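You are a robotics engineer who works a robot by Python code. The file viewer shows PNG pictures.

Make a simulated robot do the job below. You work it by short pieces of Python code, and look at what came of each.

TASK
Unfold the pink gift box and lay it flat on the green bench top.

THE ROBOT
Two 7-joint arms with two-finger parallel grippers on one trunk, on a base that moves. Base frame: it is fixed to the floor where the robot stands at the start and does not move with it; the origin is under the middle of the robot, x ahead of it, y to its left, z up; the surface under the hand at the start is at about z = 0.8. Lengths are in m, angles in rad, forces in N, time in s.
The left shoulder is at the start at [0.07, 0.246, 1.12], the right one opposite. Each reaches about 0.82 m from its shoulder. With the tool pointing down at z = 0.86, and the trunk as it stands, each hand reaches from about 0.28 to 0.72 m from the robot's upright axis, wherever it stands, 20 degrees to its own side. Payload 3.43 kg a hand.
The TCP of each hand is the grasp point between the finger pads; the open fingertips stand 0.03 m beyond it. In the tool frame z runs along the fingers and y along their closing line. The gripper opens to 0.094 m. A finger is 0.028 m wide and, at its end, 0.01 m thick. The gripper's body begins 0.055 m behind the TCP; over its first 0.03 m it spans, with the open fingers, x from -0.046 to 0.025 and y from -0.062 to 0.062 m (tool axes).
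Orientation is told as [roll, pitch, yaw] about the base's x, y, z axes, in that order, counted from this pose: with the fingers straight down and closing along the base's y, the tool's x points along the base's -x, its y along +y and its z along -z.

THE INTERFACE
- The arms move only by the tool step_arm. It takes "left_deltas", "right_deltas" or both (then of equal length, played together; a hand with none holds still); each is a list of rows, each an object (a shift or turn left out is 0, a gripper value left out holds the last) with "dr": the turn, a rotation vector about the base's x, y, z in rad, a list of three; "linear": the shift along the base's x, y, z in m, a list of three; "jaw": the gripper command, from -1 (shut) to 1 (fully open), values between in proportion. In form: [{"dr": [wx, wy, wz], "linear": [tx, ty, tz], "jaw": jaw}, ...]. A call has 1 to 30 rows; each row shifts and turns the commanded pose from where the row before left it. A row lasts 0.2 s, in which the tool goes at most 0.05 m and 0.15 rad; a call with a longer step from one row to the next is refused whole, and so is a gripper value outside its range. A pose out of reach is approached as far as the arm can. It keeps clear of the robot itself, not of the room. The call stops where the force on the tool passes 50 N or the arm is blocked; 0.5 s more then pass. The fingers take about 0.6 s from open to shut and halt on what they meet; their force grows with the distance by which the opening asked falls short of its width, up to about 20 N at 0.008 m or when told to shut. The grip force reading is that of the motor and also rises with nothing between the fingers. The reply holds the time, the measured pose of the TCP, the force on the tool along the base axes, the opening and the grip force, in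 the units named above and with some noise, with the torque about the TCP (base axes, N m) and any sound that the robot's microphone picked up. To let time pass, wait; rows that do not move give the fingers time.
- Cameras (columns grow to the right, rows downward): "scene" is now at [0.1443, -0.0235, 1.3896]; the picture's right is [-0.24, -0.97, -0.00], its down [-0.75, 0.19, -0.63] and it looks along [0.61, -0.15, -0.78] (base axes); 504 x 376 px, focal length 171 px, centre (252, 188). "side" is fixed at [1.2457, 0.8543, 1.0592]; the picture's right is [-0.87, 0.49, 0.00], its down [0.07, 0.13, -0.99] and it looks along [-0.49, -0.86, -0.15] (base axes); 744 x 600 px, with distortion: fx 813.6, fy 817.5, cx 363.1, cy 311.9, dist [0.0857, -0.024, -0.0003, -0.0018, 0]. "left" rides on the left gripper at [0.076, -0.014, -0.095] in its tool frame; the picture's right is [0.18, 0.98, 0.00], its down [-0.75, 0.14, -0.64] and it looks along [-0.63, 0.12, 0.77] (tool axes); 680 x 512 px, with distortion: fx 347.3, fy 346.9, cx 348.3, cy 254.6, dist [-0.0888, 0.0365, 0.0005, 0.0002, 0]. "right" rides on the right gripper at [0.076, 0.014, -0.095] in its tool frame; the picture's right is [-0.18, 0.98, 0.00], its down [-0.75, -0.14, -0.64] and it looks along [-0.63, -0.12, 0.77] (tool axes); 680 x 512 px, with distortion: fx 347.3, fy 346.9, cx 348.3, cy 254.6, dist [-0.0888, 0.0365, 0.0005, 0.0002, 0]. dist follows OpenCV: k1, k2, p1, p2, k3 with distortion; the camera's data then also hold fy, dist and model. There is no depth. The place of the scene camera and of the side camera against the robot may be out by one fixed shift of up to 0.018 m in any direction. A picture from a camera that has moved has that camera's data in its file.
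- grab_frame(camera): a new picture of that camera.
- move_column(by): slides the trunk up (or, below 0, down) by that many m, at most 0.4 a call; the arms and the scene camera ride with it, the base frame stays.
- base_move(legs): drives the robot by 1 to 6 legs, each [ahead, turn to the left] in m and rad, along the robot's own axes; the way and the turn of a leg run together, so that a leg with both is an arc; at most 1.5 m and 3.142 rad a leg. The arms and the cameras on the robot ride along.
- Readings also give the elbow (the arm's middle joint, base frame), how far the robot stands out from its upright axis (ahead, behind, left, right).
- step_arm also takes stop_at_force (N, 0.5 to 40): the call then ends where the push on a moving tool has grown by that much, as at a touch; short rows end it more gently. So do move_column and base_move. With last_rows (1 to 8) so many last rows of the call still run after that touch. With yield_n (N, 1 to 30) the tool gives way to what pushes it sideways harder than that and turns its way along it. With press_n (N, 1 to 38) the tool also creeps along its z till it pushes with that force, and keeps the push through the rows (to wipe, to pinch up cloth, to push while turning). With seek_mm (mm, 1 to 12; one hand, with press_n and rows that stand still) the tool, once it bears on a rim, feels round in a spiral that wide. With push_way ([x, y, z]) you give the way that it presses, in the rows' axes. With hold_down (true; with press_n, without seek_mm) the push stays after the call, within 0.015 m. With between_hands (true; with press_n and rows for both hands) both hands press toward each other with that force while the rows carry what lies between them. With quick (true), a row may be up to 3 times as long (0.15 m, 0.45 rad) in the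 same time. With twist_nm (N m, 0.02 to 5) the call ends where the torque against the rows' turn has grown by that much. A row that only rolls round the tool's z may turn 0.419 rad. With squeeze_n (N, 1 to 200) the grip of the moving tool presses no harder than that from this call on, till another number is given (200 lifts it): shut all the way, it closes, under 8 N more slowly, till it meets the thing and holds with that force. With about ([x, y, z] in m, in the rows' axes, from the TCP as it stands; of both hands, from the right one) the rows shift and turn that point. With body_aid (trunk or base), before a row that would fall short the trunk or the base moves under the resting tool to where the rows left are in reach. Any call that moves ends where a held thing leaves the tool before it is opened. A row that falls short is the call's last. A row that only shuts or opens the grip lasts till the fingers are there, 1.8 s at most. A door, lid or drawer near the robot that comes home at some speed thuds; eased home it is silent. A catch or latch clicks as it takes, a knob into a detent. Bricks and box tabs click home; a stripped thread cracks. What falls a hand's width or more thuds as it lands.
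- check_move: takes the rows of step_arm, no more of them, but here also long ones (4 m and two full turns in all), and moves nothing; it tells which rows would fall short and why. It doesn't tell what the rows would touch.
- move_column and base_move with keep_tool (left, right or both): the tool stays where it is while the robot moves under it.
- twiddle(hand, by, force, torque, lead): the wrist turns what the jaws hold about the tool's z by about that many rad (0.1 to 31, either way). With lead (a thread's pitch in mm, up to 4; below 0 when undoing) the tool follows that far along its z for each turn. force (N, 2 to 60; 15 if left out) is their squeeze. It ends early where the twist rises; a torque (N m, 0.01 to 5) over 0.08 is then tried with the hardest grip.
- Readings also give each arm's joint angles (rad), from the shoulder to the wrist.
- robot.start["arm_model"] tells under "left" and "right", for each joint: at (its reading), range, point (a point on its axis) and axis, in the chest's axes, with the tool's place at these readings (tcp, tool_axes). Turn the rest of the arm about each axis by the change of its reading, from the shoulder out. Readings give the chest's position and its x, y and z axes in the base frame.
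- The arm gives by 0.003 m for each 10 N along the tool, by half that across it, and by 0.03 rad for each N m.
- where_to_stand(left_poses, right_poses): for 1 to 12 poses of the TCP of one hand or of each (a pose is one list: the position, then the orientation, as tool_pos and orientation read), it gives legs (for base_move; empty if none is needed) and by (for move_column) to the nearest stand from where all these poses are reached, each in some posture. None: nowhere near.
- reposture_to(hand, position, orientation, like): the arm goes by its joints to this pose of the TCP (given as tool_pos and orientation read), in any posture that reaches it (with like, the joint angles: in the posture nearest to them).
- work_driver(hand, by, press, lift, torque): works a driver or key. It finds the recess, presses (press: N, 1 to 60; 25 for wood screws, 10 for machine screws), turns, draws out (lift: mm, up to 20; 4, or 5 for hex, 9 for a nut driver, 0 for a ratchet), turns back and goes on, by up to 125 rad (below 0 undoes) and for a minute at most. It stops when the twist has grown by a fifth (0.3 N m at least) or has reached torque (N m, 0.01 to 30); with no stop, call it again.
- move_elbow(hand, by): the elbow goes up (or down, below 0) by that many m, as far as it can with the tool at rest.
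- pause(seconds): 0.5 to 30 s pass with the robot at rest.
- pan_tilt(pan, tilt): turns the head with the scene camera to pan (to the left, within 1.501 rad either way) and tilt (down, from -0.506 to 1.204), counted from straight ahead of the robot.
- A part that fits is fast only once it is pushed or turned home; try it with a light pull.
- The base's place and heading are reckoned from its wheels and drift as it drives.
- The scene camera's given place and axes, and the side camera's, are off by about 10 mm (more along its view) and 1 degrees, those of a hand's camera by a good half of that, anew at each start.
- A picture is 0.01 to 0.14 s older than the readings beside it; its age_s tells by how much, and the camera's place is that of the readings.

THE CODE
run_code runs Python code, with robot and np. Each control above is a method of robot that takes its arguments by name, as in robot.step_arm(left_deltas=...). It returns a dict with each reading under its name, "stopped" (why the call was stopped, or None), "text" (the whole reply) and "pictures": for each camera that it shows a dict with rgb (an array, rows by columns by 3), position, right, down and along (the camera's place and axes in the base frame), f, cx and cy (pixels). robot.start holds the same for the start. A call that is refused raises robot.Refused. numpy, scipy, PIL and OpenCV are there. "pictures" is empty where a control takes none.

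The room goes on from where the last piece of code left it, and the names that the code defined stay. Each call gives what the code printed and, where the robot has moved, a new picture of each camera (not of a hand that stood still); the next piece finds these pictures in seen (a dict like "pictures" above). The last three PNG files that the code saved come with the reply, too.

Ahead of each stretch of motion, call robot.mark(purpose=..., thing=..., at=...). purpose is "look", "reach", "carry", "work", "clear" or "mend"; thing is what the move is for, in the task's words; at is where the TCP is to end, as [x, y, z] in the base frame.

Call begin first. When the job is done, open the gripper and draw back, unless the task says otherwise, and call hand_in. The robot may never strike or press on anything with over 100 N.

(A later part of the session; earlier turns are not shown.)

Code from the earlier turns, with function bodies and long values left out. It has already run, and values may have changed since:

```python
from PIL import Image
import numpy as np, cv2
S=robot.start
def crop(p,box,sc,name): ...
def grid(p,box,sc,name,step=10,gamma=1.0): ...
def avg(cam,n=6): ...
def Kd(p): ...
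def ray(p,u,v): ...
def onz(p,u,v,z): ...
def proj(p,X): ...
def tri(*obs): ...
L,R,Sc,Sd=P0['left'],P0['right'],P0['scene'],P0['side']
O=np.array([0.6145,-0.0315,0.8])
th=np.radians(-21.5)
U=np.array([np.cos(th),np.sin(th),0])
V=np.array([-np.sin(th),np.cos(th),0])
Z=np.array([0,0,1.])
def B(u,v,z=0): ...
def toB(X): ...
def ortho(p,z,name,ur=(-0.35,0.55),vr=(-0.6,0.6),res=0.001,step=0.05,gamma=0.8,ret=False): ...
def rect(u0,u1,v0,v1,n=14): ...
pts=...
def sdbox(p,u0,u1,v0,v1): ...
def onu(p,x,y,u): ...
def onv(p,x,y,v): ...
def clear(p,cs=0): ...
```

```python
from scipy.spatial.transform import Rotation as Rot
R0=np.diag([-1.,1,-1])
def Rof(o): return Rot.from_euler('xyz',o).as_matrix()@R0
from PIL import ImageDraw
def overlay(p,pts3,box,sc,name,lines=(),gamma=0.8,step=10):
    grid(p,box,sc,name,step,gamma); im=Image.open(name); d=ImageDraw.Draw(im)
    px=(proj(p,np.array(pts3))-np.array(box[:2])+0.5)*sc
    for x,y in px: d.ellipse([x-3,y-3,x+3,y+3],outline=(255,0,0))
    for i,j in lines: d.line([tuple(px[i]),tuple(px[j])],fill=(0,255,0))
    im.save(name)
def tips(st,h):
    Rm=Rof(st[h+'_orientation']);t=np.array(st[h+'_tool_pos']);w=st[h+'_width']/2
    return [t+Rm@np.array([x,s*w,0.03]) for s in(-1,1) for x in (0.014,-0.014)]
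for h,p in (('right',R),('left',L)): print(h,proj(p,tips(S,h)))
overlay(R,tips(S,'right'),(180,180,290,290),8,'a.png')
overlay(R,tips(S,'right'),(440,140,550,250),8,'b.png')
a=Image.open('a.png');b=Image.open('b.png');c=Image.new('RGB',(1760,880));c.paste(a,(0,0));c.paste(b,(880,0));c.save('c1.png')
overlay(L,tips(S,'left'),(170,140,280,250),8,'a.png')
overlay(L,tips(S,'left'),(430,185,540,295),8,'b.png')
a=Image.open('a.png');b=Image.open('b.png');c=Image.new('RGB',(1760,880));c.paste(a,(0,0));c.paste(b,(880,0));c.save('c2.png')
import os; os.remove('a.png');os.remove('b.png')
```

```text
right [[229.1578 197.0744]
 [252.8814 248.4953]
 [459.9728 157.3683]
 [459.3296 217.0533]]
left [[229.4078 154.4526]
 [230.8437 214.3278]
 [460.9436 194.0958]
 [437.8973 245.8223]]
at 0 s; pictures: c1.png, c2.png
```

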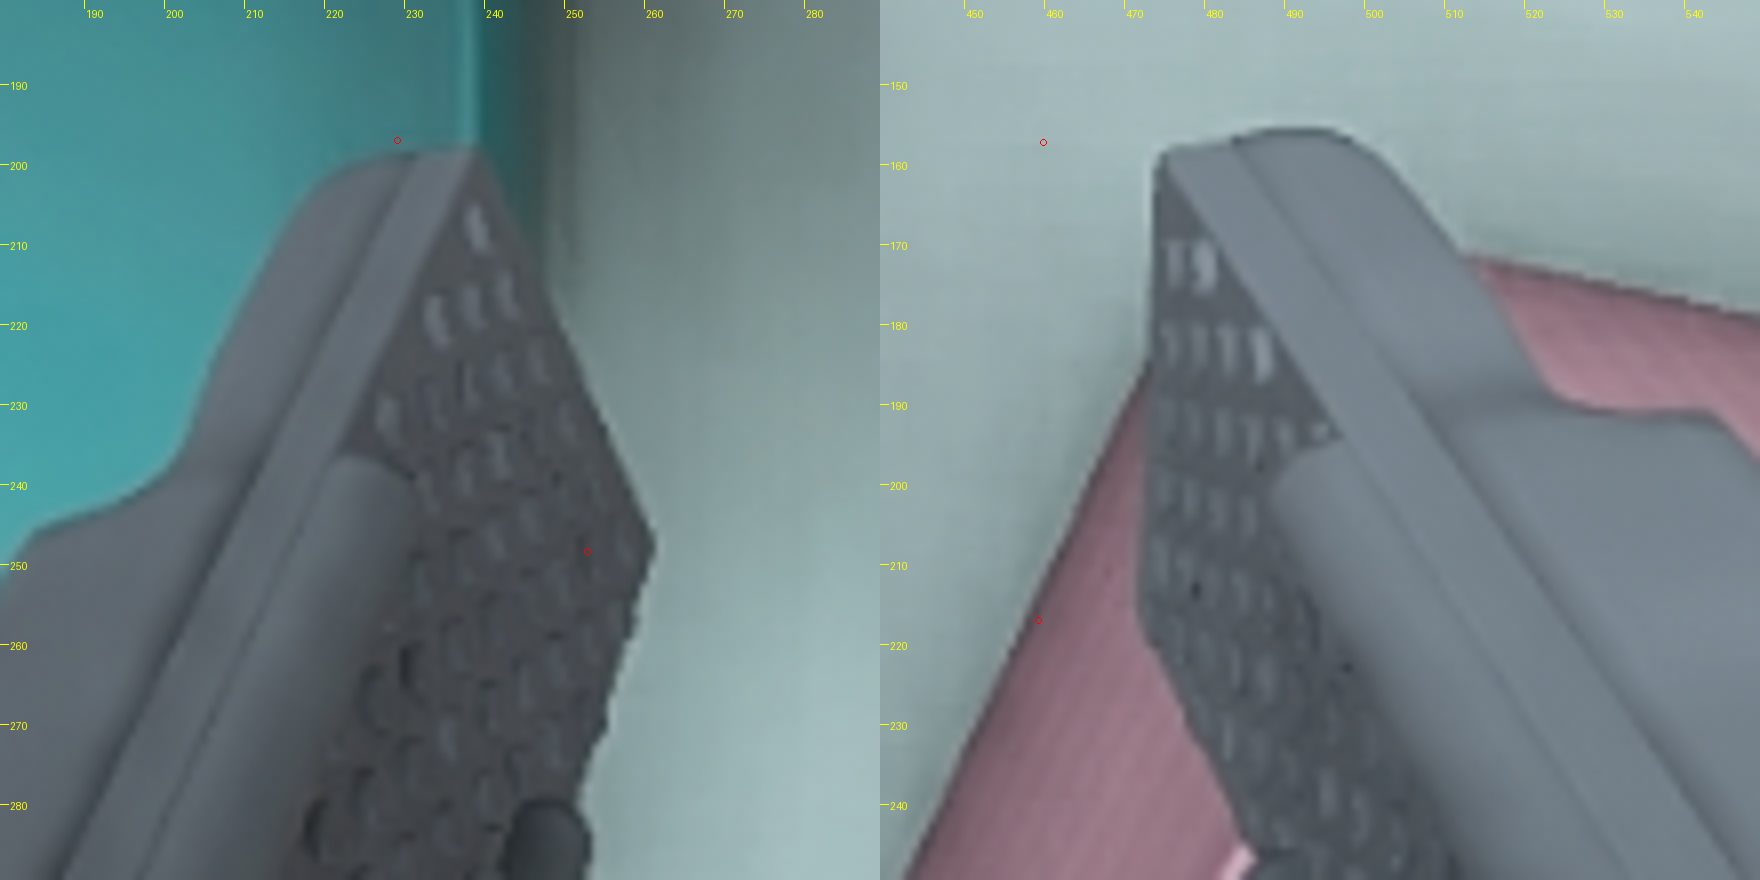

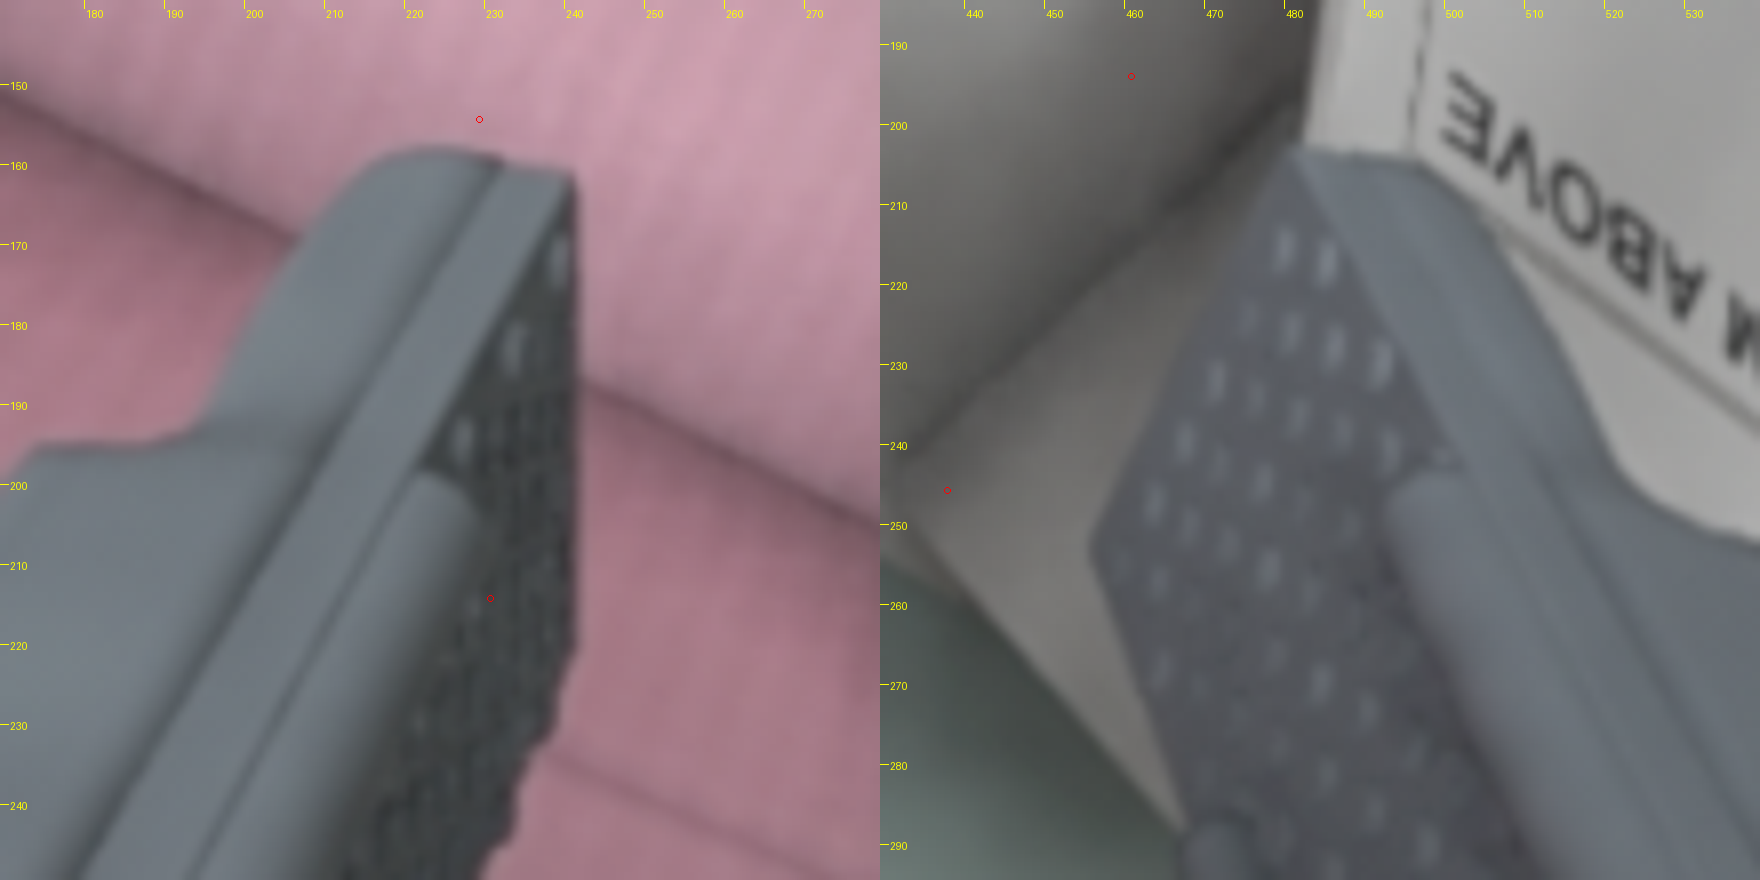

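```python
from scipy.optimize import least_squares
def corr(p,x):
    q=dict(p); M=np.stack([p['right'],p['down'],p['along']],1).astype(float)
    q['position']=np.array(p['position'])+M@x[:3]; M2=M@Rot.from_rotvec(x[3:6]).as_matrix()
    q['right'],q['down'],q['along']=M2.T; return q
obs={'right':np.array([(239.3,197.5),(261.5,248),(474,158.5),(471.5,217)]),'left':np.array([(241.3,160.5),(241.7,221),(480,202.5),(455.5,253)])}
# picture poses and readings have noise; use tool-frame geometry
CAMT={}
for h,p in (('right',R),('left',L)):
    M=np.stack([p['right'],p['down'],p['along']],1); sgn=1 if h=='right' else -1
    CAMT[h]=dict(p,position=np.array([0.076,0.014*sgn,-0.095]),right=R0.T@M[:,0],down=R0.T@M[:,1],along=R0.T@M[:,2])
TP=np.array([[x,s*0.047,0.03] for s in(-1,1) for x in (0.014,-0.014)])
CAL={}
for h in obs:
    f=lambda x: np.r_[((proj(corr(CAMT[h],x),TP)-obs[h])/0.6).ravel(),x[:3]/0.005,x[3:]/0.008]
    r=least_squares(f,np.zeros(6)); CAL[h]=r.x; print(h,r.x,r.fun[:8]*0.6)
Lc,Rc=corr(L,CAL['left']),corr(R,CAL['right'])
for n,a,b in [('brt',(55.5,153),(447,311)),('nR',(245,57),(608,223)),('nL',(275,75),(629,227.5)),('flb',(388,117),(665,203.5))]:
    X,e=tri((Lc,*a),(Rc,*b)); print(n,toB(X),e)
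```

```text
right [-0.0039 -0.0024  0.0012 -0.0069  0.0015 -0.0013] [-0.1317 -0.6258  0.5609  0.6676 -0.1551 -0.6716 -0.2382  0.7686]
left [-0.0038 -0.0042  0.0047 -0.0047 -0.0047 -0.0032] [ 0.2196 -0.2248  0.1486  0.4729  0.4676 -1.0095 -0.9633  0.8648]
brt [ 0.0743 -0.1202  0.0759] [0.0006, 0.0006]
nR [-0.0684 -0.014   0.0729] [0.0003, 0.0003]
nL [-0.0689  0.0082  0.0744] [0.0001, 0.0001]
flb [-0.0702  0.1101  0.0017] [0.0002, 0.0002]
at 0 s; pictures: none, as the robot has not moved
```

```python
ST=dict(S)
def upd(r,show=True):
    global ST
    ST={**ST,**{k:v for k,v in r.items() if k!='pictures'}}
    if show:
        print('t',r.get('time'),'stopped:',r.get('stopped'))
        for h in('left','right'):
            if h+'_tool_pos' in r:
                print(' ',h,'tip',toB(tip(h)),'ori',np.degrees(r[h+'_orientation']).round(1),'F(uvz)',dirB(r[h+'_ft_force']).round(1),'T',dirB(r[h+'_ft_torque']).round(2),'w',r[h+'_width'],'g',r[h+'_grasp_force'])
        known=('time','left_','right_','trunk','robot x','stands','chest','head')
        for l in r['text'].split('\n'):
            if not l.startswith(known): print('  |',l)
    return r
def dirB(d): d=np.array(d); return np.array([d@U,d@V,d[2]])
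def pose(h): return np.array(ST[h+'_tool_pos']),Rof(ST[h+'_orientation'])
def tip(h): t,Rm=pose(h); return t+0.03*Rm[:,2]
def RB(roll=0,pitch=0,yaw=0):
    # degrees: yaw about z first, then pitch about V, roll about U (box frame)
    return Rot.from_rotvec(U*np.radians(roll)).as_matrix()@Rot.from_rotvec(V*np.radians(pitch)).as_matrix()@Rot.from_rotvec(Z*(th+np.radians(yaw))).as_matrix()@R0
def W(u,v,z,Rm,w=None):
    # waypoint by the fingertips' middle
    return (B(u,v,z)-0.03*Rm[:,2],Rm,w)
JAW={'left':1.0,'right':1.0}
def jaw(w): return float(np.clip(2*w/0.094-1,-1,1))
def plan(h,wps,n=None,vl=0.035,vr=0.11,start=None):
    p,Rm=start or pose(h); P=[p];Q=[Rm];J=[JAW[h]]
    for a,b,w in wps: P.append(np.array(a));Q.append(b);J.append(J[-1] if w is None else jaw(w))
    seg=[max(np.linalg.norm(P[i+1]-P[i])/vl,np.linalg.norm(Rot.from_matrix(Q[i+1]@Q[i].T).as_rotvec())/vr,1e-3) for i in range(len(wps))]
    cum=np.r_[0,np.cumsum(seg)]
    if n is None: n=max(1,int(np.ceil(cum[-1]*1.25)))
    x=np.arange(1,n+1)/n; s=(0.55*x+0.45*(3*x*x-2*x**3))*cum[-1]
    rows=[];lp,lq=p,Rm
    for si in s:
        i=min(np.searchsorted(cum,si,side='right')-1,len(seg)-1); f=min(1,(si-cum[i])/seg[i])
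        a=P[i]+f*(P[i+1]-P[i]); q=Rot.from_rotvec(f*Rot.from_matrix(Q[i+1]@Q[i].T).as_rotvec()).as_matrix()@Q[i]
        rows.append({'linear':(a-lp).tolist(),'dr':Rot.from_matrix(q@lq.T).as_rotvec().tolist(),'jaw':float(J[i]+f*(J[i+1]-J[i]))}); lp,lq=a,q
    return rows
def mk(left=None,right=None,n=None,vl=0.035,vr=0.11):
    d={h:w for h,w in(('left',left),('right',right)) if w}
    if n is None: n=max(len(plan(h,w,None,vl,vr)) for h,w in d.items())
    return {h+'_deltas':plan(h,w,n,vl,vr) for h,w in d.items()}
def go(left=None,right=None,n=None,vl=0.035,vr=0.11,show=True,**kw):
    a=mk(left,right,n,vl,vr); N=len(next(iter(a.values())))
    for i in range(0,N,30):
        r=robot.step_arm(**{k:v[i:i+30] for k,v in a.items()},**kw)
        for k,v in a.items(): JAW[k[:-7]]=v[i:i+30][-1]['jaw']
        upd(r,show)
        if r['stopped']: break
    return r
def chk(left=None,right=None,**k):
    r=robot.check_move(**mk(left,right,**k)); print(r['text'] if isinstance(r,dict) else r)
def shot(c,n=4):
    p=avg(c,n); return corr(p,CAL[c]) if c in CAL else p
RL=RB(roll=-25)
chk(left=[W(-0.01,0.0,0.10,RL,0.0),W(-0.005,-0.04,0.0,RL,0.0)],right=[W(-0.01,-0.117,0.11,RB(),0.04),W(-0.01,-0.117,0.07,RB(),0.04),W(-0.01,-0.15,0.065,RB(roll=50),0.04)])
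```

```text
every row is in reach
at 0 s; pictures: scene, side
```

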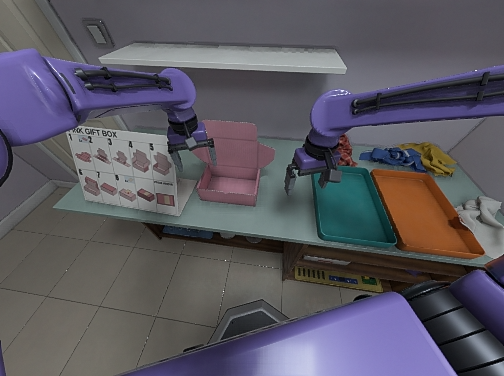

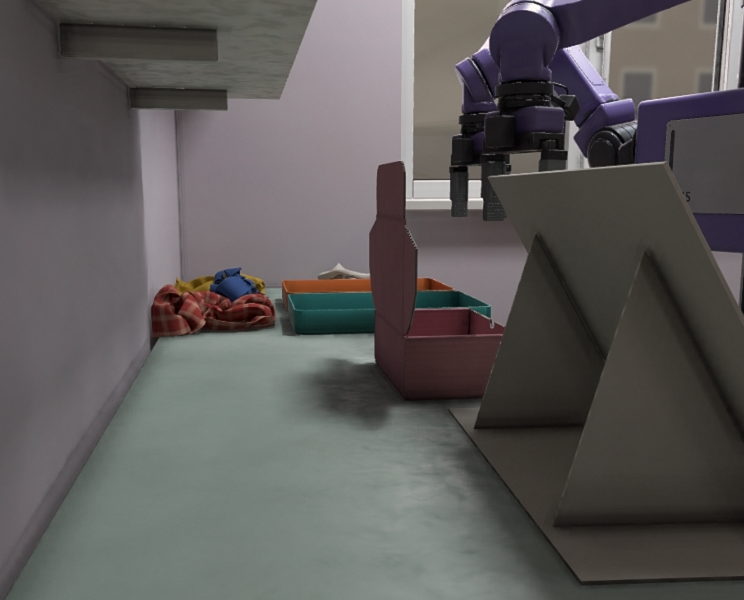

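```python
robot.mark(purpose='reach',thing='pink gift box: right side wall and floor',at=W(-0.01,-0.117,0.105,RB())[0].tolist())
go(left=[W(-0.015,0.02,0.11,RB(roll=-18),0.04),W(-0.01,-0.015,0.05,RL,0.0)],right=[W(-0.02,-0.13,0.13,RB(),0.045),W(-0.01,-0.117,0.105,RB(),0.04)])
L1,R1=shot('left'),shot('right')
```

```text
t 2.5 stopped: None
  left tip [-0.0121 -0.0142  0.0501] ori [-25.   -0.1 -21.5] F(uvz) [-0.1 -1.3 -0.4] T [0.02 0.03 0.  ] w 0.0001 g 13.4
  right tip [-0.0101 -0.1182  0.1054] ori [ -0.1   0.1 -21.5] F(uvz) [-0.4 -0.1 -0.3] T [-0.04  0.02  0.  ] w 0.0403 g 0.0
  | left joints allow a turn about the tool's z of: [3.665, -2.793]
  | right joints allow a turn about the tool's z of: [2.269, -4.887]
at 2 s; pictures: scene, right, left, side
```

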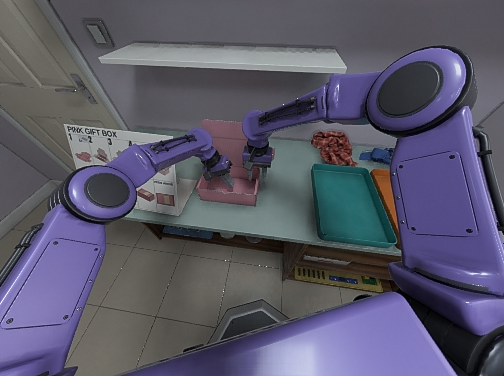

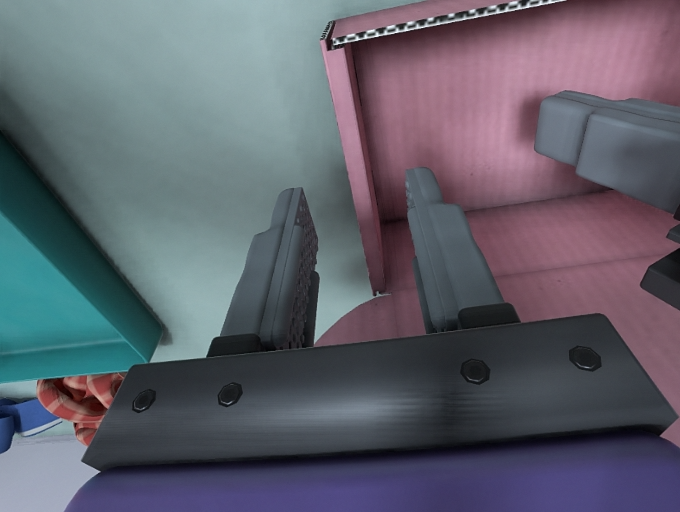

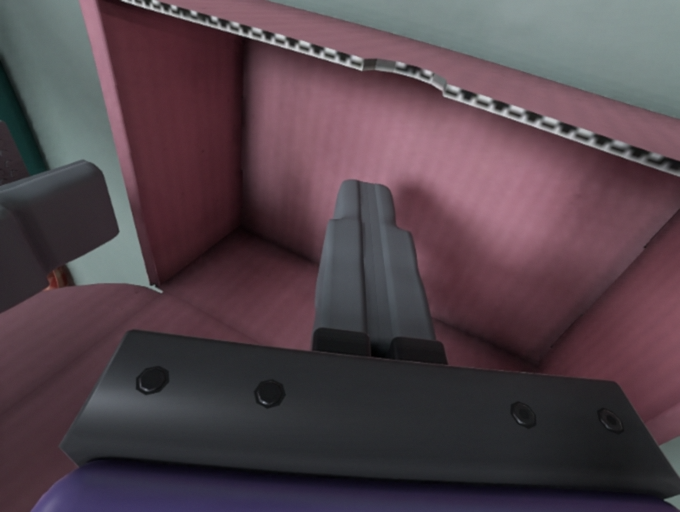

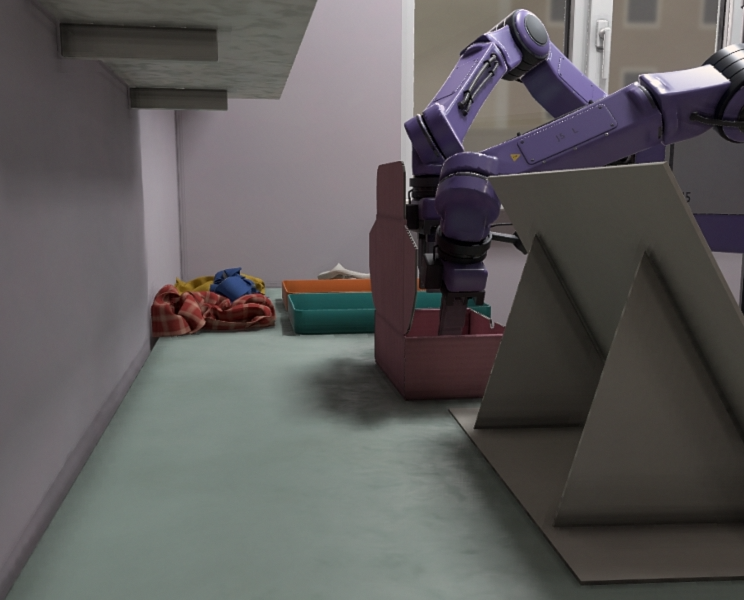

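```python
AM=S['arm_model']
def fk(h,q=None):
    m=AM[h]; q=np.array(ST[h+'_joint angles'] if q is None else q); pts=np.array(m['point']+[m['tcp']],float); ax=np.array(m['axis'],float)
    for i in range(7):
        r=Rot.from_rotvec(ax[i]/np.linalg.norm(ax[i])*(q[i]-m['at'][i]))
        pts[i+1:]=r.apply(pts[i+1:]-pts[i])+pts[i]; 
        if i<6: ax[i+1:]=r.apply(ax[i+1:])
    return pts@np.array(ST['chest axes'])+np.array(ST['chest position'])
for h in('left','right'): print(h,ST[h+'_joint angles']); print(np.array([toB(p) for p in fk(h)]))
grid(R1,(300,10,440,150),7,'a.png',10,0.7)
grid(R1,(280,160,450,310),6,'b.png',10,0.7)
grid(L1,(70,0,290,310),4,'c.png',10,0.55)
```

```text
left [1.798, -0.115, 0.618, 0.761, 0.22, -1.332, 0.349]
[[-0.5838 -0.0055  0.3201]
 [-0.6091  0.0588  0.3201]
 [-0.5272  0.0804  0.3395]
 [-0.3267  0.1161  0.361 ]
 [-0.2176  0.1146  0.3406]
 [-0.0119  0.0783  0.2506]
 [-0.0117  0.0551  0.2008]
 [-0.0115 -0.0021  0.0785]]
right [2.293, 0.141, 0.466, 1.468, -0.218, -1.15, 1.23]
[[-0.454  -0.335   0.3201]
 [-0.4286 -0.3995  0.3201]
 [-0.3641 -0.3872  0.3769]
 [-0.2008 -0.3393  0.491 ]
 [-0.1262 -0.2666  0.4524]
 [-0.0114 -0.1167  0.3256]
 [-0.0114 -0.1168  0.2706]
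 [-0.0116 -0.117   0.1356]]
at 2 s; pictures: a.png, b.png, c.png
```

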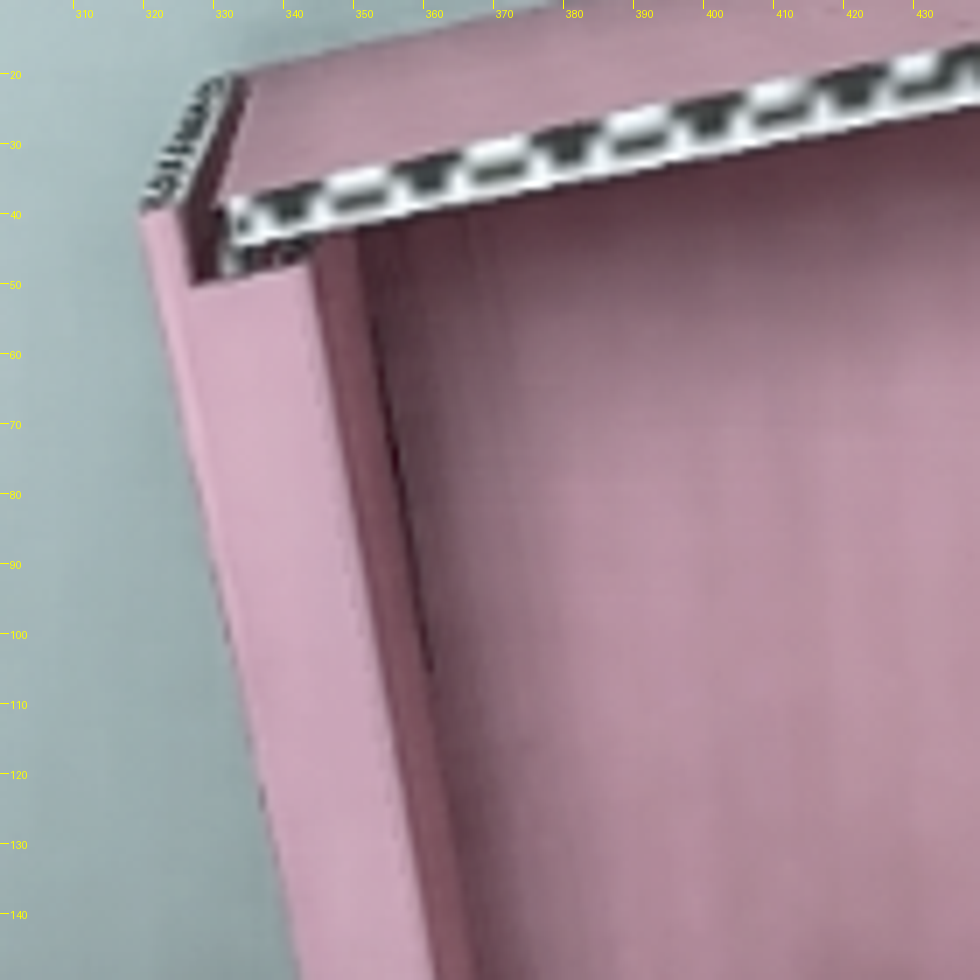

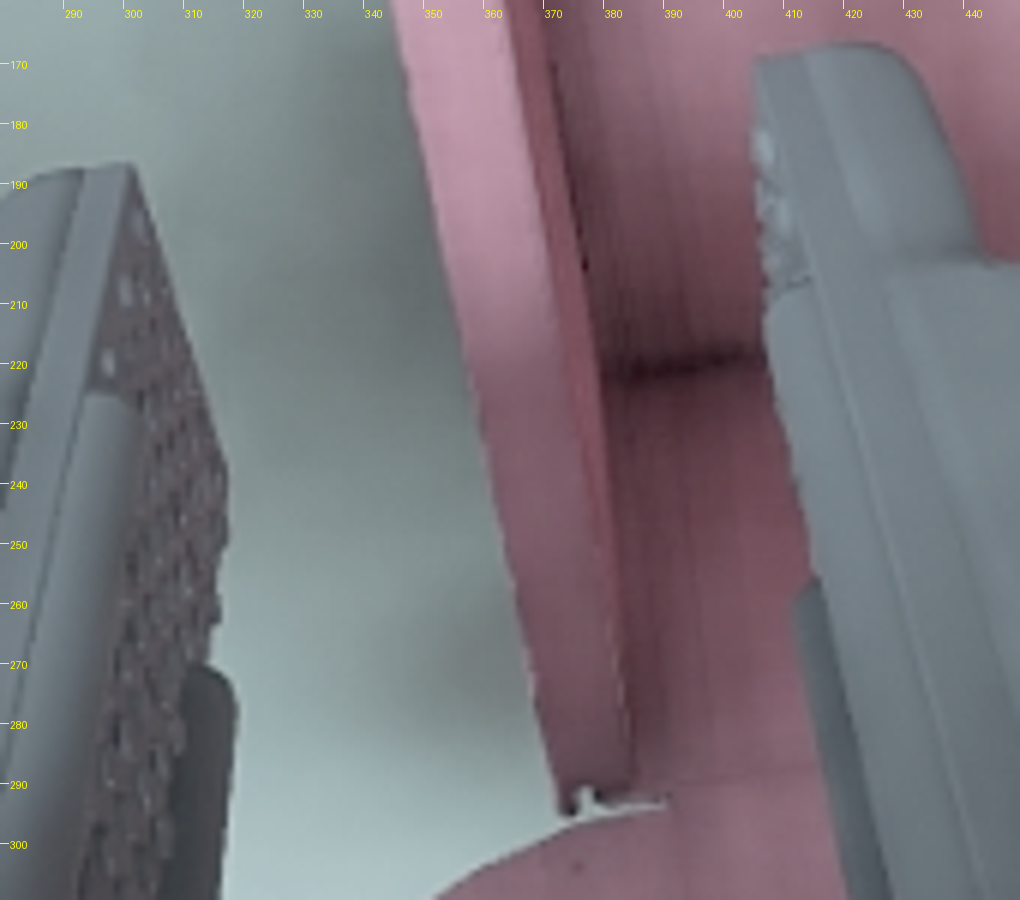

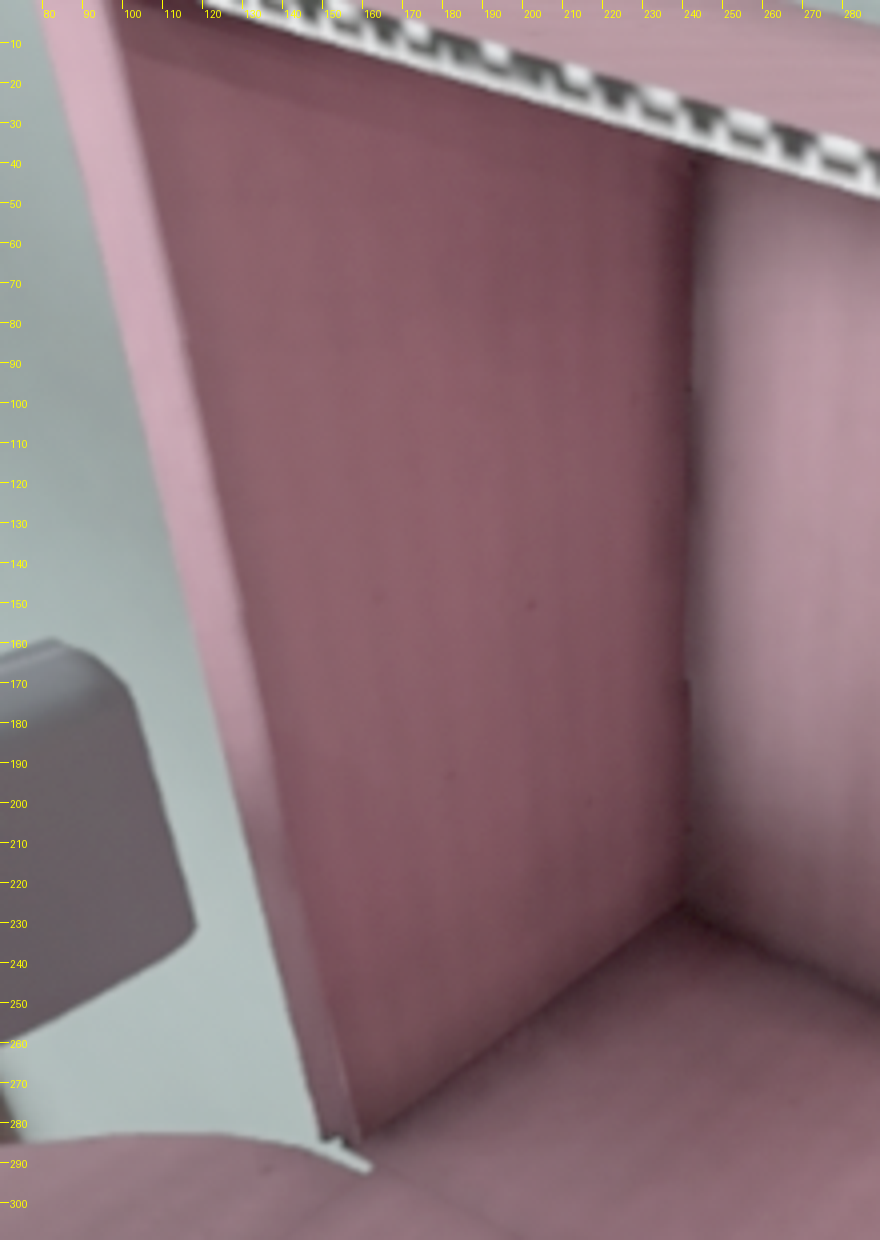

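```python
print('pred tips',proj(R1,tips(ST,'right')),proj(L1,tips(ST,'left')))
for n,o in [('back outer top',[(R1,372.5,295),(L1,149.5,284.5)]),('same 4',[(R1,372.5,295),(L1,149.5,284.5),(Lc,55.5,153),(Rc,447,311)]),('slit',[(R1,390.5,293),(L1,162,291)]),('floor corner',[(R1,379.5,222),(L1,240,225)]),('slot',[(R1,371,169),(L1,241.5,169)])]:
    X,e=tri(*o); print(n,toB(X),e)
for z in (0.075,0.077):
    print(z,[toB(onz(R1,x,y,0.8+z)) for x,y in [(319.5,39.5),(327,50),(343,47),(331,38),(331,44),(345,160),(363,160),(372.5,295),(384,291)]])
print('slots',[toB(onz(R1,x,y,0.802)) for x,y in [(353,54),(361.5,105),(371,169),(377.5,205),(379.5,222)]])
```

```text
pred tips [[301.1345 190.26  ]
 [317.7227 244.1156]
 [402.2503 173.5795]
 [407.7525 230.9291]] [[369.9642 178.0771]
 [355.3971 235.4884]
 [370.2198 178.1222]
 [355.6245 235.5238]]
back outer top [ 0.0732 -0.1211  0.0773] [0.0013, 0.0013]
same 4 [ 0.0735 -0.1208  0.0769] [0.0014, 0.0014, 0.001, 0.0007]
slit [ 0.0717 -0.1099  0.0783] [0.0007, 0.0007]
floor corner [ 0.0672 -0.1115  0.0065] [0.0004, 0.0004]
slot [ 0.0233 -0.1116  0.0044] [0.0009, 0.0009]
0.075 [array([-0.071 , -0.1218,  0.075 ]), array([-0.0668, -0.1197,  0.075 ]), array([-0.0667, -0.1134,  0.075 ]), array([-0.0706, -0.1173,  0.075 ]), array([-0.0686, -0.1178,  0.075 ]), array([-0.0198, -0.1216,  0.075 ]), array([-0.0182, -0.1133,  0.075 ]), array([ 0.0739, -0.1217,  0.075 ]), array([ 0.0716, -0.1141,  0.075 ])]
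0.077 [array([-0.0712, -0.1216,  0.077 ]), array([-0.0671, -0.1196,  0.077 ]), array([-0.067 , -0.1133,  0.077 ]), array([-0.0709, -0.1172,  0.077 ]), array([-0.0689, -0.1176,  0.077 ]), array([-0.0207, -0.1214,  0.077 ]), array([-0.0192, -0.1132,  0.077 ]), array([ 0.0718, -0.1215,  0.077 ]), array([ 0.0695, -0.114 ,  0.077 ])]
slots [array([-0.0513, -0.1115,  0.002 ]), array([-0.0215, -0.1113,  0.002 ]), array([ 0.0235, -0.1118,  0.002 ]), array([ 0.0541, -0.1112,  0.002 ]), array([ 0.07  , -0.1117,  0.002 ])]
at 2 s; pictures: none, as the robot has not moved
```

```python
upd(robot.grab_frame(camera='right'),False) if 'right_tool_pos' in robot.grab_frame(camera='right') else None
robot.mark(purpose='reach',thing='pink gift box: floor and right side wall',at=W(-0.005,-0.04,0.006,RL)[0].tolist())
go(left=[W(-0.005,-0.04,0.014,RL,0.0)],right=[W(-0.005,-0.1174,0.080,RB(),0.028)],vl=0.02)
r=go(left=[W(-0.005,-0.04,-0.002,RL,0.0)],n=8,stop_at_force=3)
R2=shot('right');L2=shot('left')
print('pred tips',proj(R2,tips(ST,'right')))
grid(R2,(270,0,470,320),3.5,'a.png',10,0.7)
```

```text
t 3.7 stopped: None
  left tip [-0.0044 -0.0398  0.0147] ori [-24.9   0.2 -21.5] F(uvz) [1.2 0.8 0.1] T [-0.    0.03  0.  ] w 0.0001 g 14.4
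  right tip [-0.0057 -0.1171  0.0785] ori [  0.3   0.1 -21.5] F(uvz) [-0.3 -0.3  0. ] T [-0.    0.01  0.02] w 0.0283 g 0.0
  | left joints allow a turn about the tool's z of: [3.491, -2.793]
  | right joints allow a turn about the tool's z of: [2.269, -4.887]
t 5.4 stopped: stopped in row 6 (left hand): the force on the tool changed by as much as was asked; the commanded pose now lies on the row's line, as far along as the tool got
  left tip [-0.0033 -0.0397  0.0065] ori [-25.    0.1 -21.5] F(uvz) [ 0.6 -0.1  0.5] T [ 0.   -0.03  0.  ] w 0.0001 g 13.8
  right tip [-0.0055 -0.1172  0.0784] ori [  0.3   0.1 -21.5] F(uvz) [ 0.5 -0.4 -0.2] T [-0.01  0.01 -0.01] w 0.0283 g 0.1
  | left joints allow a turn about the tool's z of: [3.491, -2.793]
  | stopped in row 6 (left hand): the force on the tool changed by as much as was asked; the commanded pose now lies on the row's line, as far along as the tool got
pred tips [[312.388  182.6048]
 [327.8921 237.8912]
 [383.8646 170.6908]
 [391.5118 228.5111]]
at 5 s; pictures: scene, right, left, side, a.png
```

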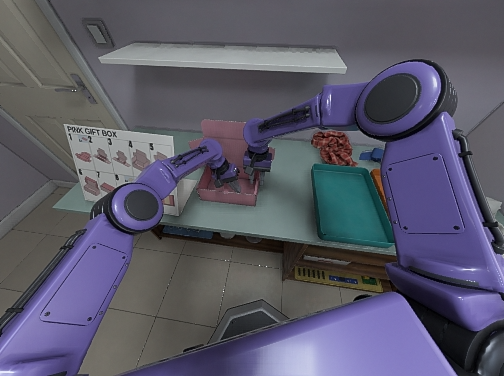

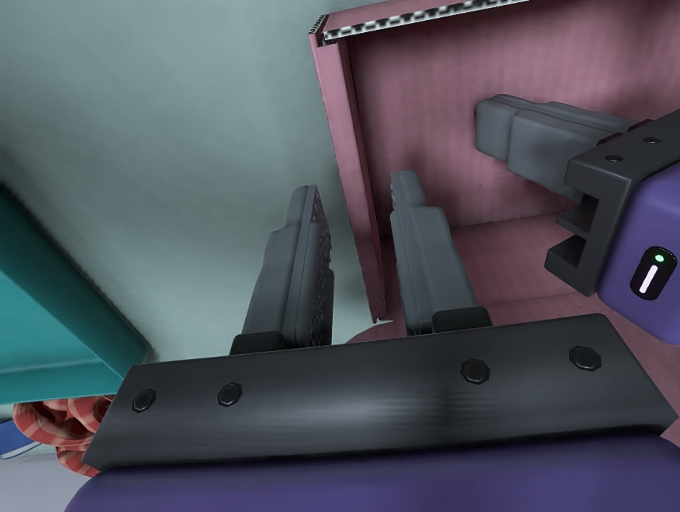

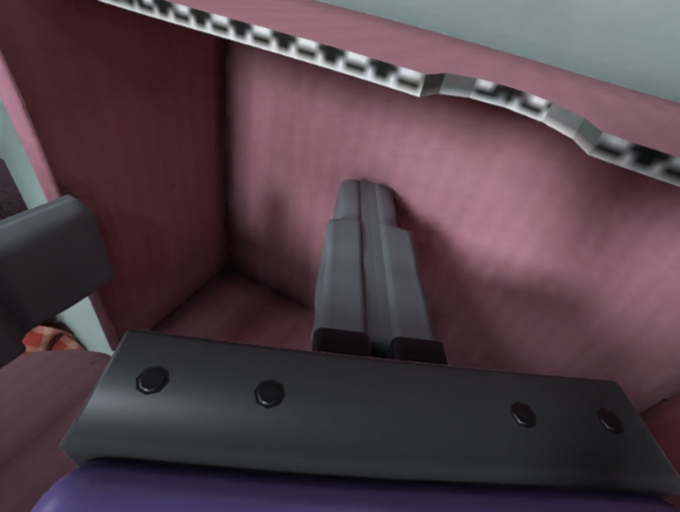

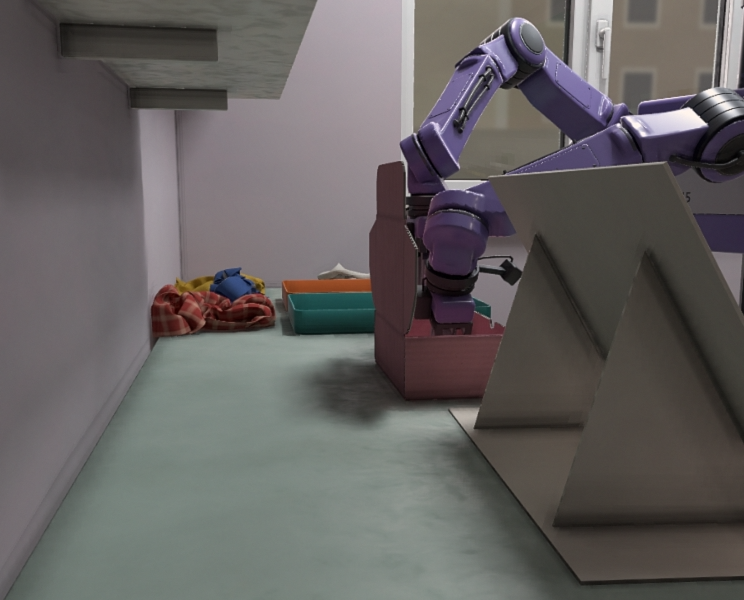

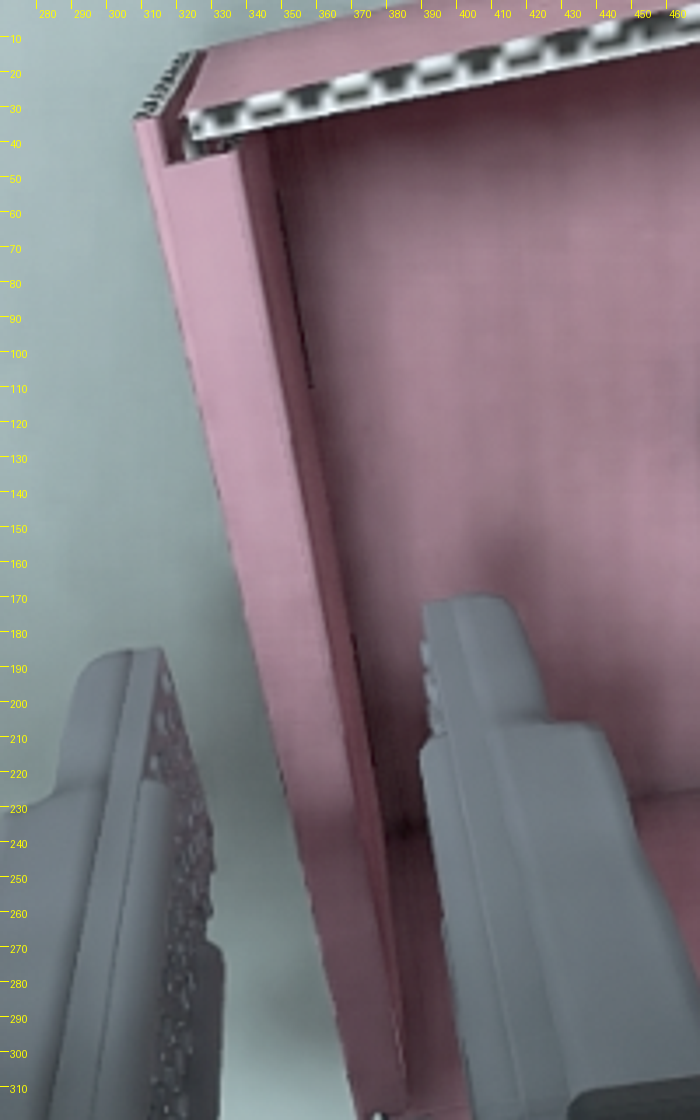

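```python
robot.mark(purpose='reach',thing='right side wall of the pink gift box',at=W(-0.005,-0.1182,0.069,RB())[0].tolist())
go(right=[W(-0.005,-0.1182,0.069,RB(),0.02)],n=2,show=False)
r=upd(robot.step_arm(right_deltas=[{'jaw':-1}],squeeze_n=15)); JAW['right']=-1
robot.mark(purpose='work',thing='hold the floor of the pink gift box down',at=ST['left_tool_pos'])
r=upd(robot.step_arm(left_deltas=[{}]*6,press_n=20,hold_down=True,push_way=[0,0,-1]))
R3=shot('right');L3=shot('left')
grid(R3,(270,0,470,340),3.2,'a.png',10,0.7)
```

```text
t 7.1 stopped: None
  left tip [-0.0033 -0.0397  0.0065] ori [-25.    0.1 -21.5] F(uvz) [-0.3 -0.6  0.9] T [-0.01 -0.03  0.  ] w 0.0001 g 14.7
  right tip [-0.0044 -0.1177  0.0703] ori [ -0.1  -0.1 -21.5] F(uvz) [-0.6  1.4  0.8] T [ 0.   -0.09  0.04] w 0.009 g 14.5
  | right joints allow a turn about the tool's z of: [2.269, -4.887]
t 8.5 stopped: None
  left tip [-0.0029 -0.0395  0.0041] ori [-25.4   0.1 -21.5] F(uvz) [-5.4 -1.  19.2] T [-0.12  0.11 -0.01] w 0.0001 g 14.0
  right tip [-0.0044 -0.1177  0.0703] ori [  0.   -0.1 -21.5] F(uvz) [6.1 2.  0.3] T [0.04 0.1  0.01] w 0.009 g 14.4
  | left joints allow a turn about the tool's z of: [3.491, -2.793]
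at 9 s; pictures: scene, right, side, a.png
```

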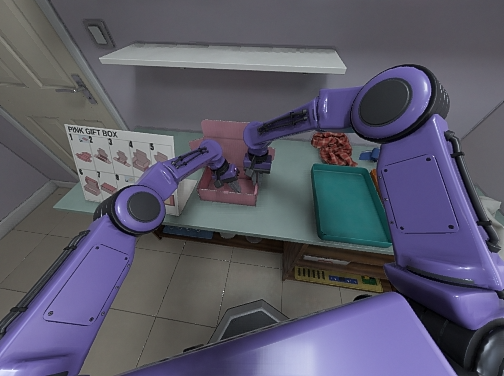

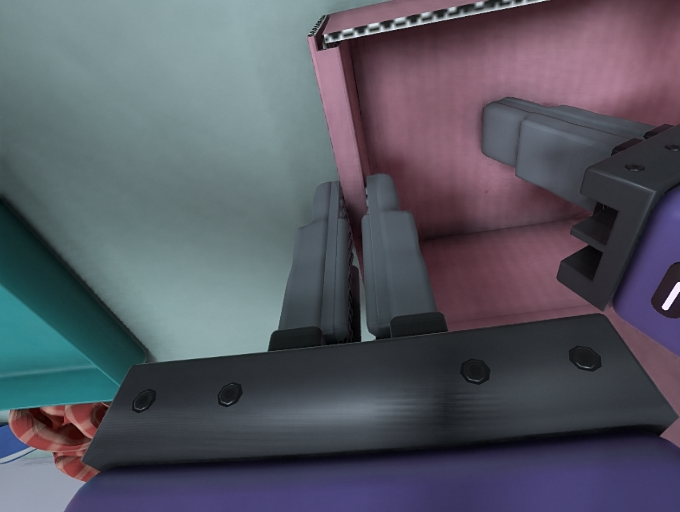

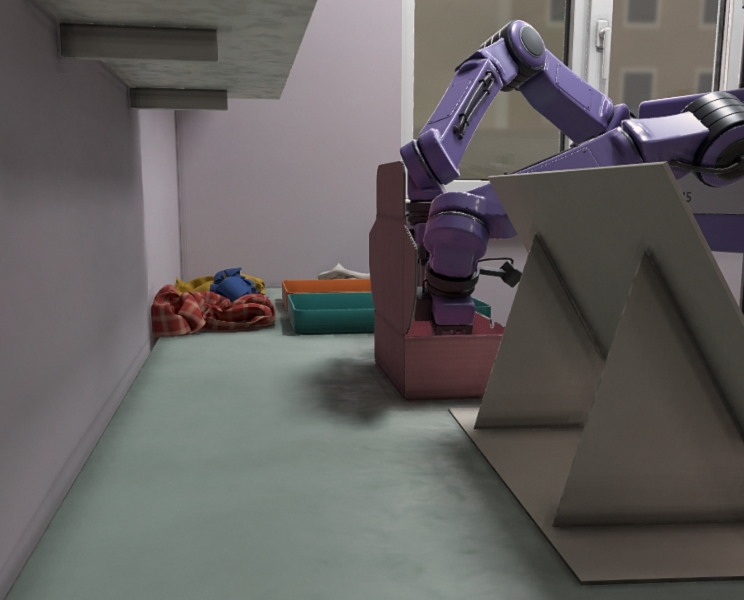

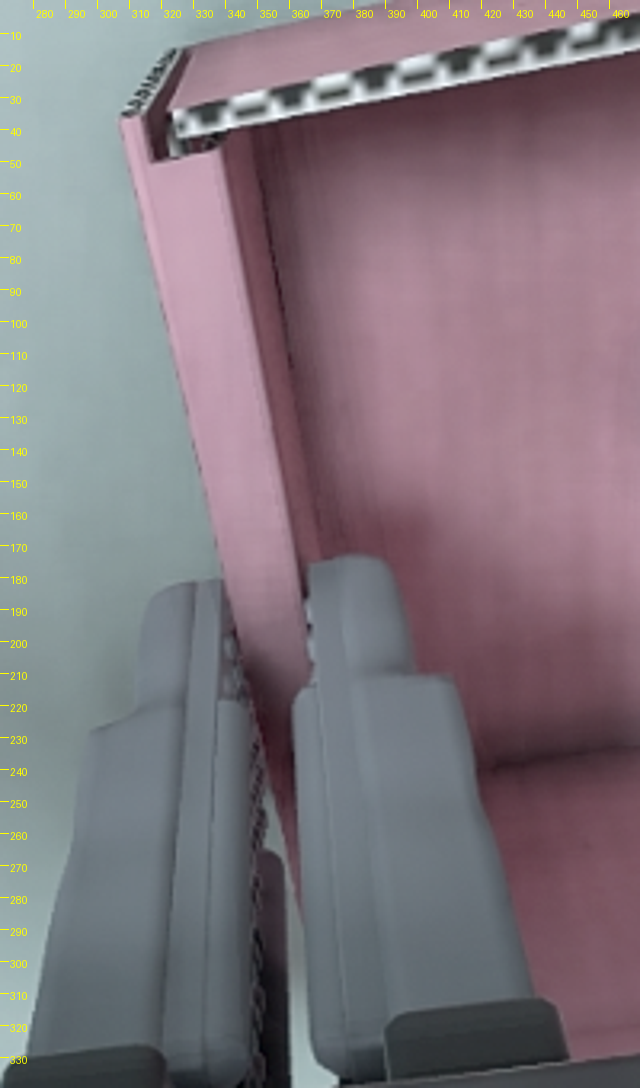

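```python
A0=toB(tip('right'))+np.array([0,-0.0045,0])
def rollwp(phi,A=None,d=0.0067,s=1):
    A=A0 if A is None else A
    f=np.radians(phi); w=0.009+d*np.sin(abs(f))
    return W(A[0],A[1]+s*np.cos(f)*w/2,A[2]+np.sin(abs(f))*w/2,RB(roll=phi))
robot.mark(purpose='work',thing='right inner wall of the pink gift box: lift its tabs out',at=rollwp(28)[0].tolist())
go(right=[rollwp(a) for a in (7,14,21,28)],n=8)
R4=shot('right');L4=shot('left')
grid(R4,(200,0,520,340),3.2,'a.png',10,0.7)
grid(L4,(0,0,320,340),3.2,'b.png',10,0.55)
```

```text
t 10.7 stopped: None
  left tip [-0.0028 -0.0395  0.0042] ori [-25.3  -0.1 -21.4] F(uvz) [-4.2 -1.  19. ] T [-0.08  0.13 -0.03] w 0.0001 g 14.0
  right tip [-0.0048 -0.1168  0.0724] ori [ 27.7  -0.3 -21.4] F(uvz) [0.9 0.8 0.5] T [-0.19 -0.13 -0.04] w 0.0101 g 15.4
  | right joints allow a turn about the tool's z of: [2.967, -4.363]
at 11 s; pictures: scene, right, side, a.png, b.png
```

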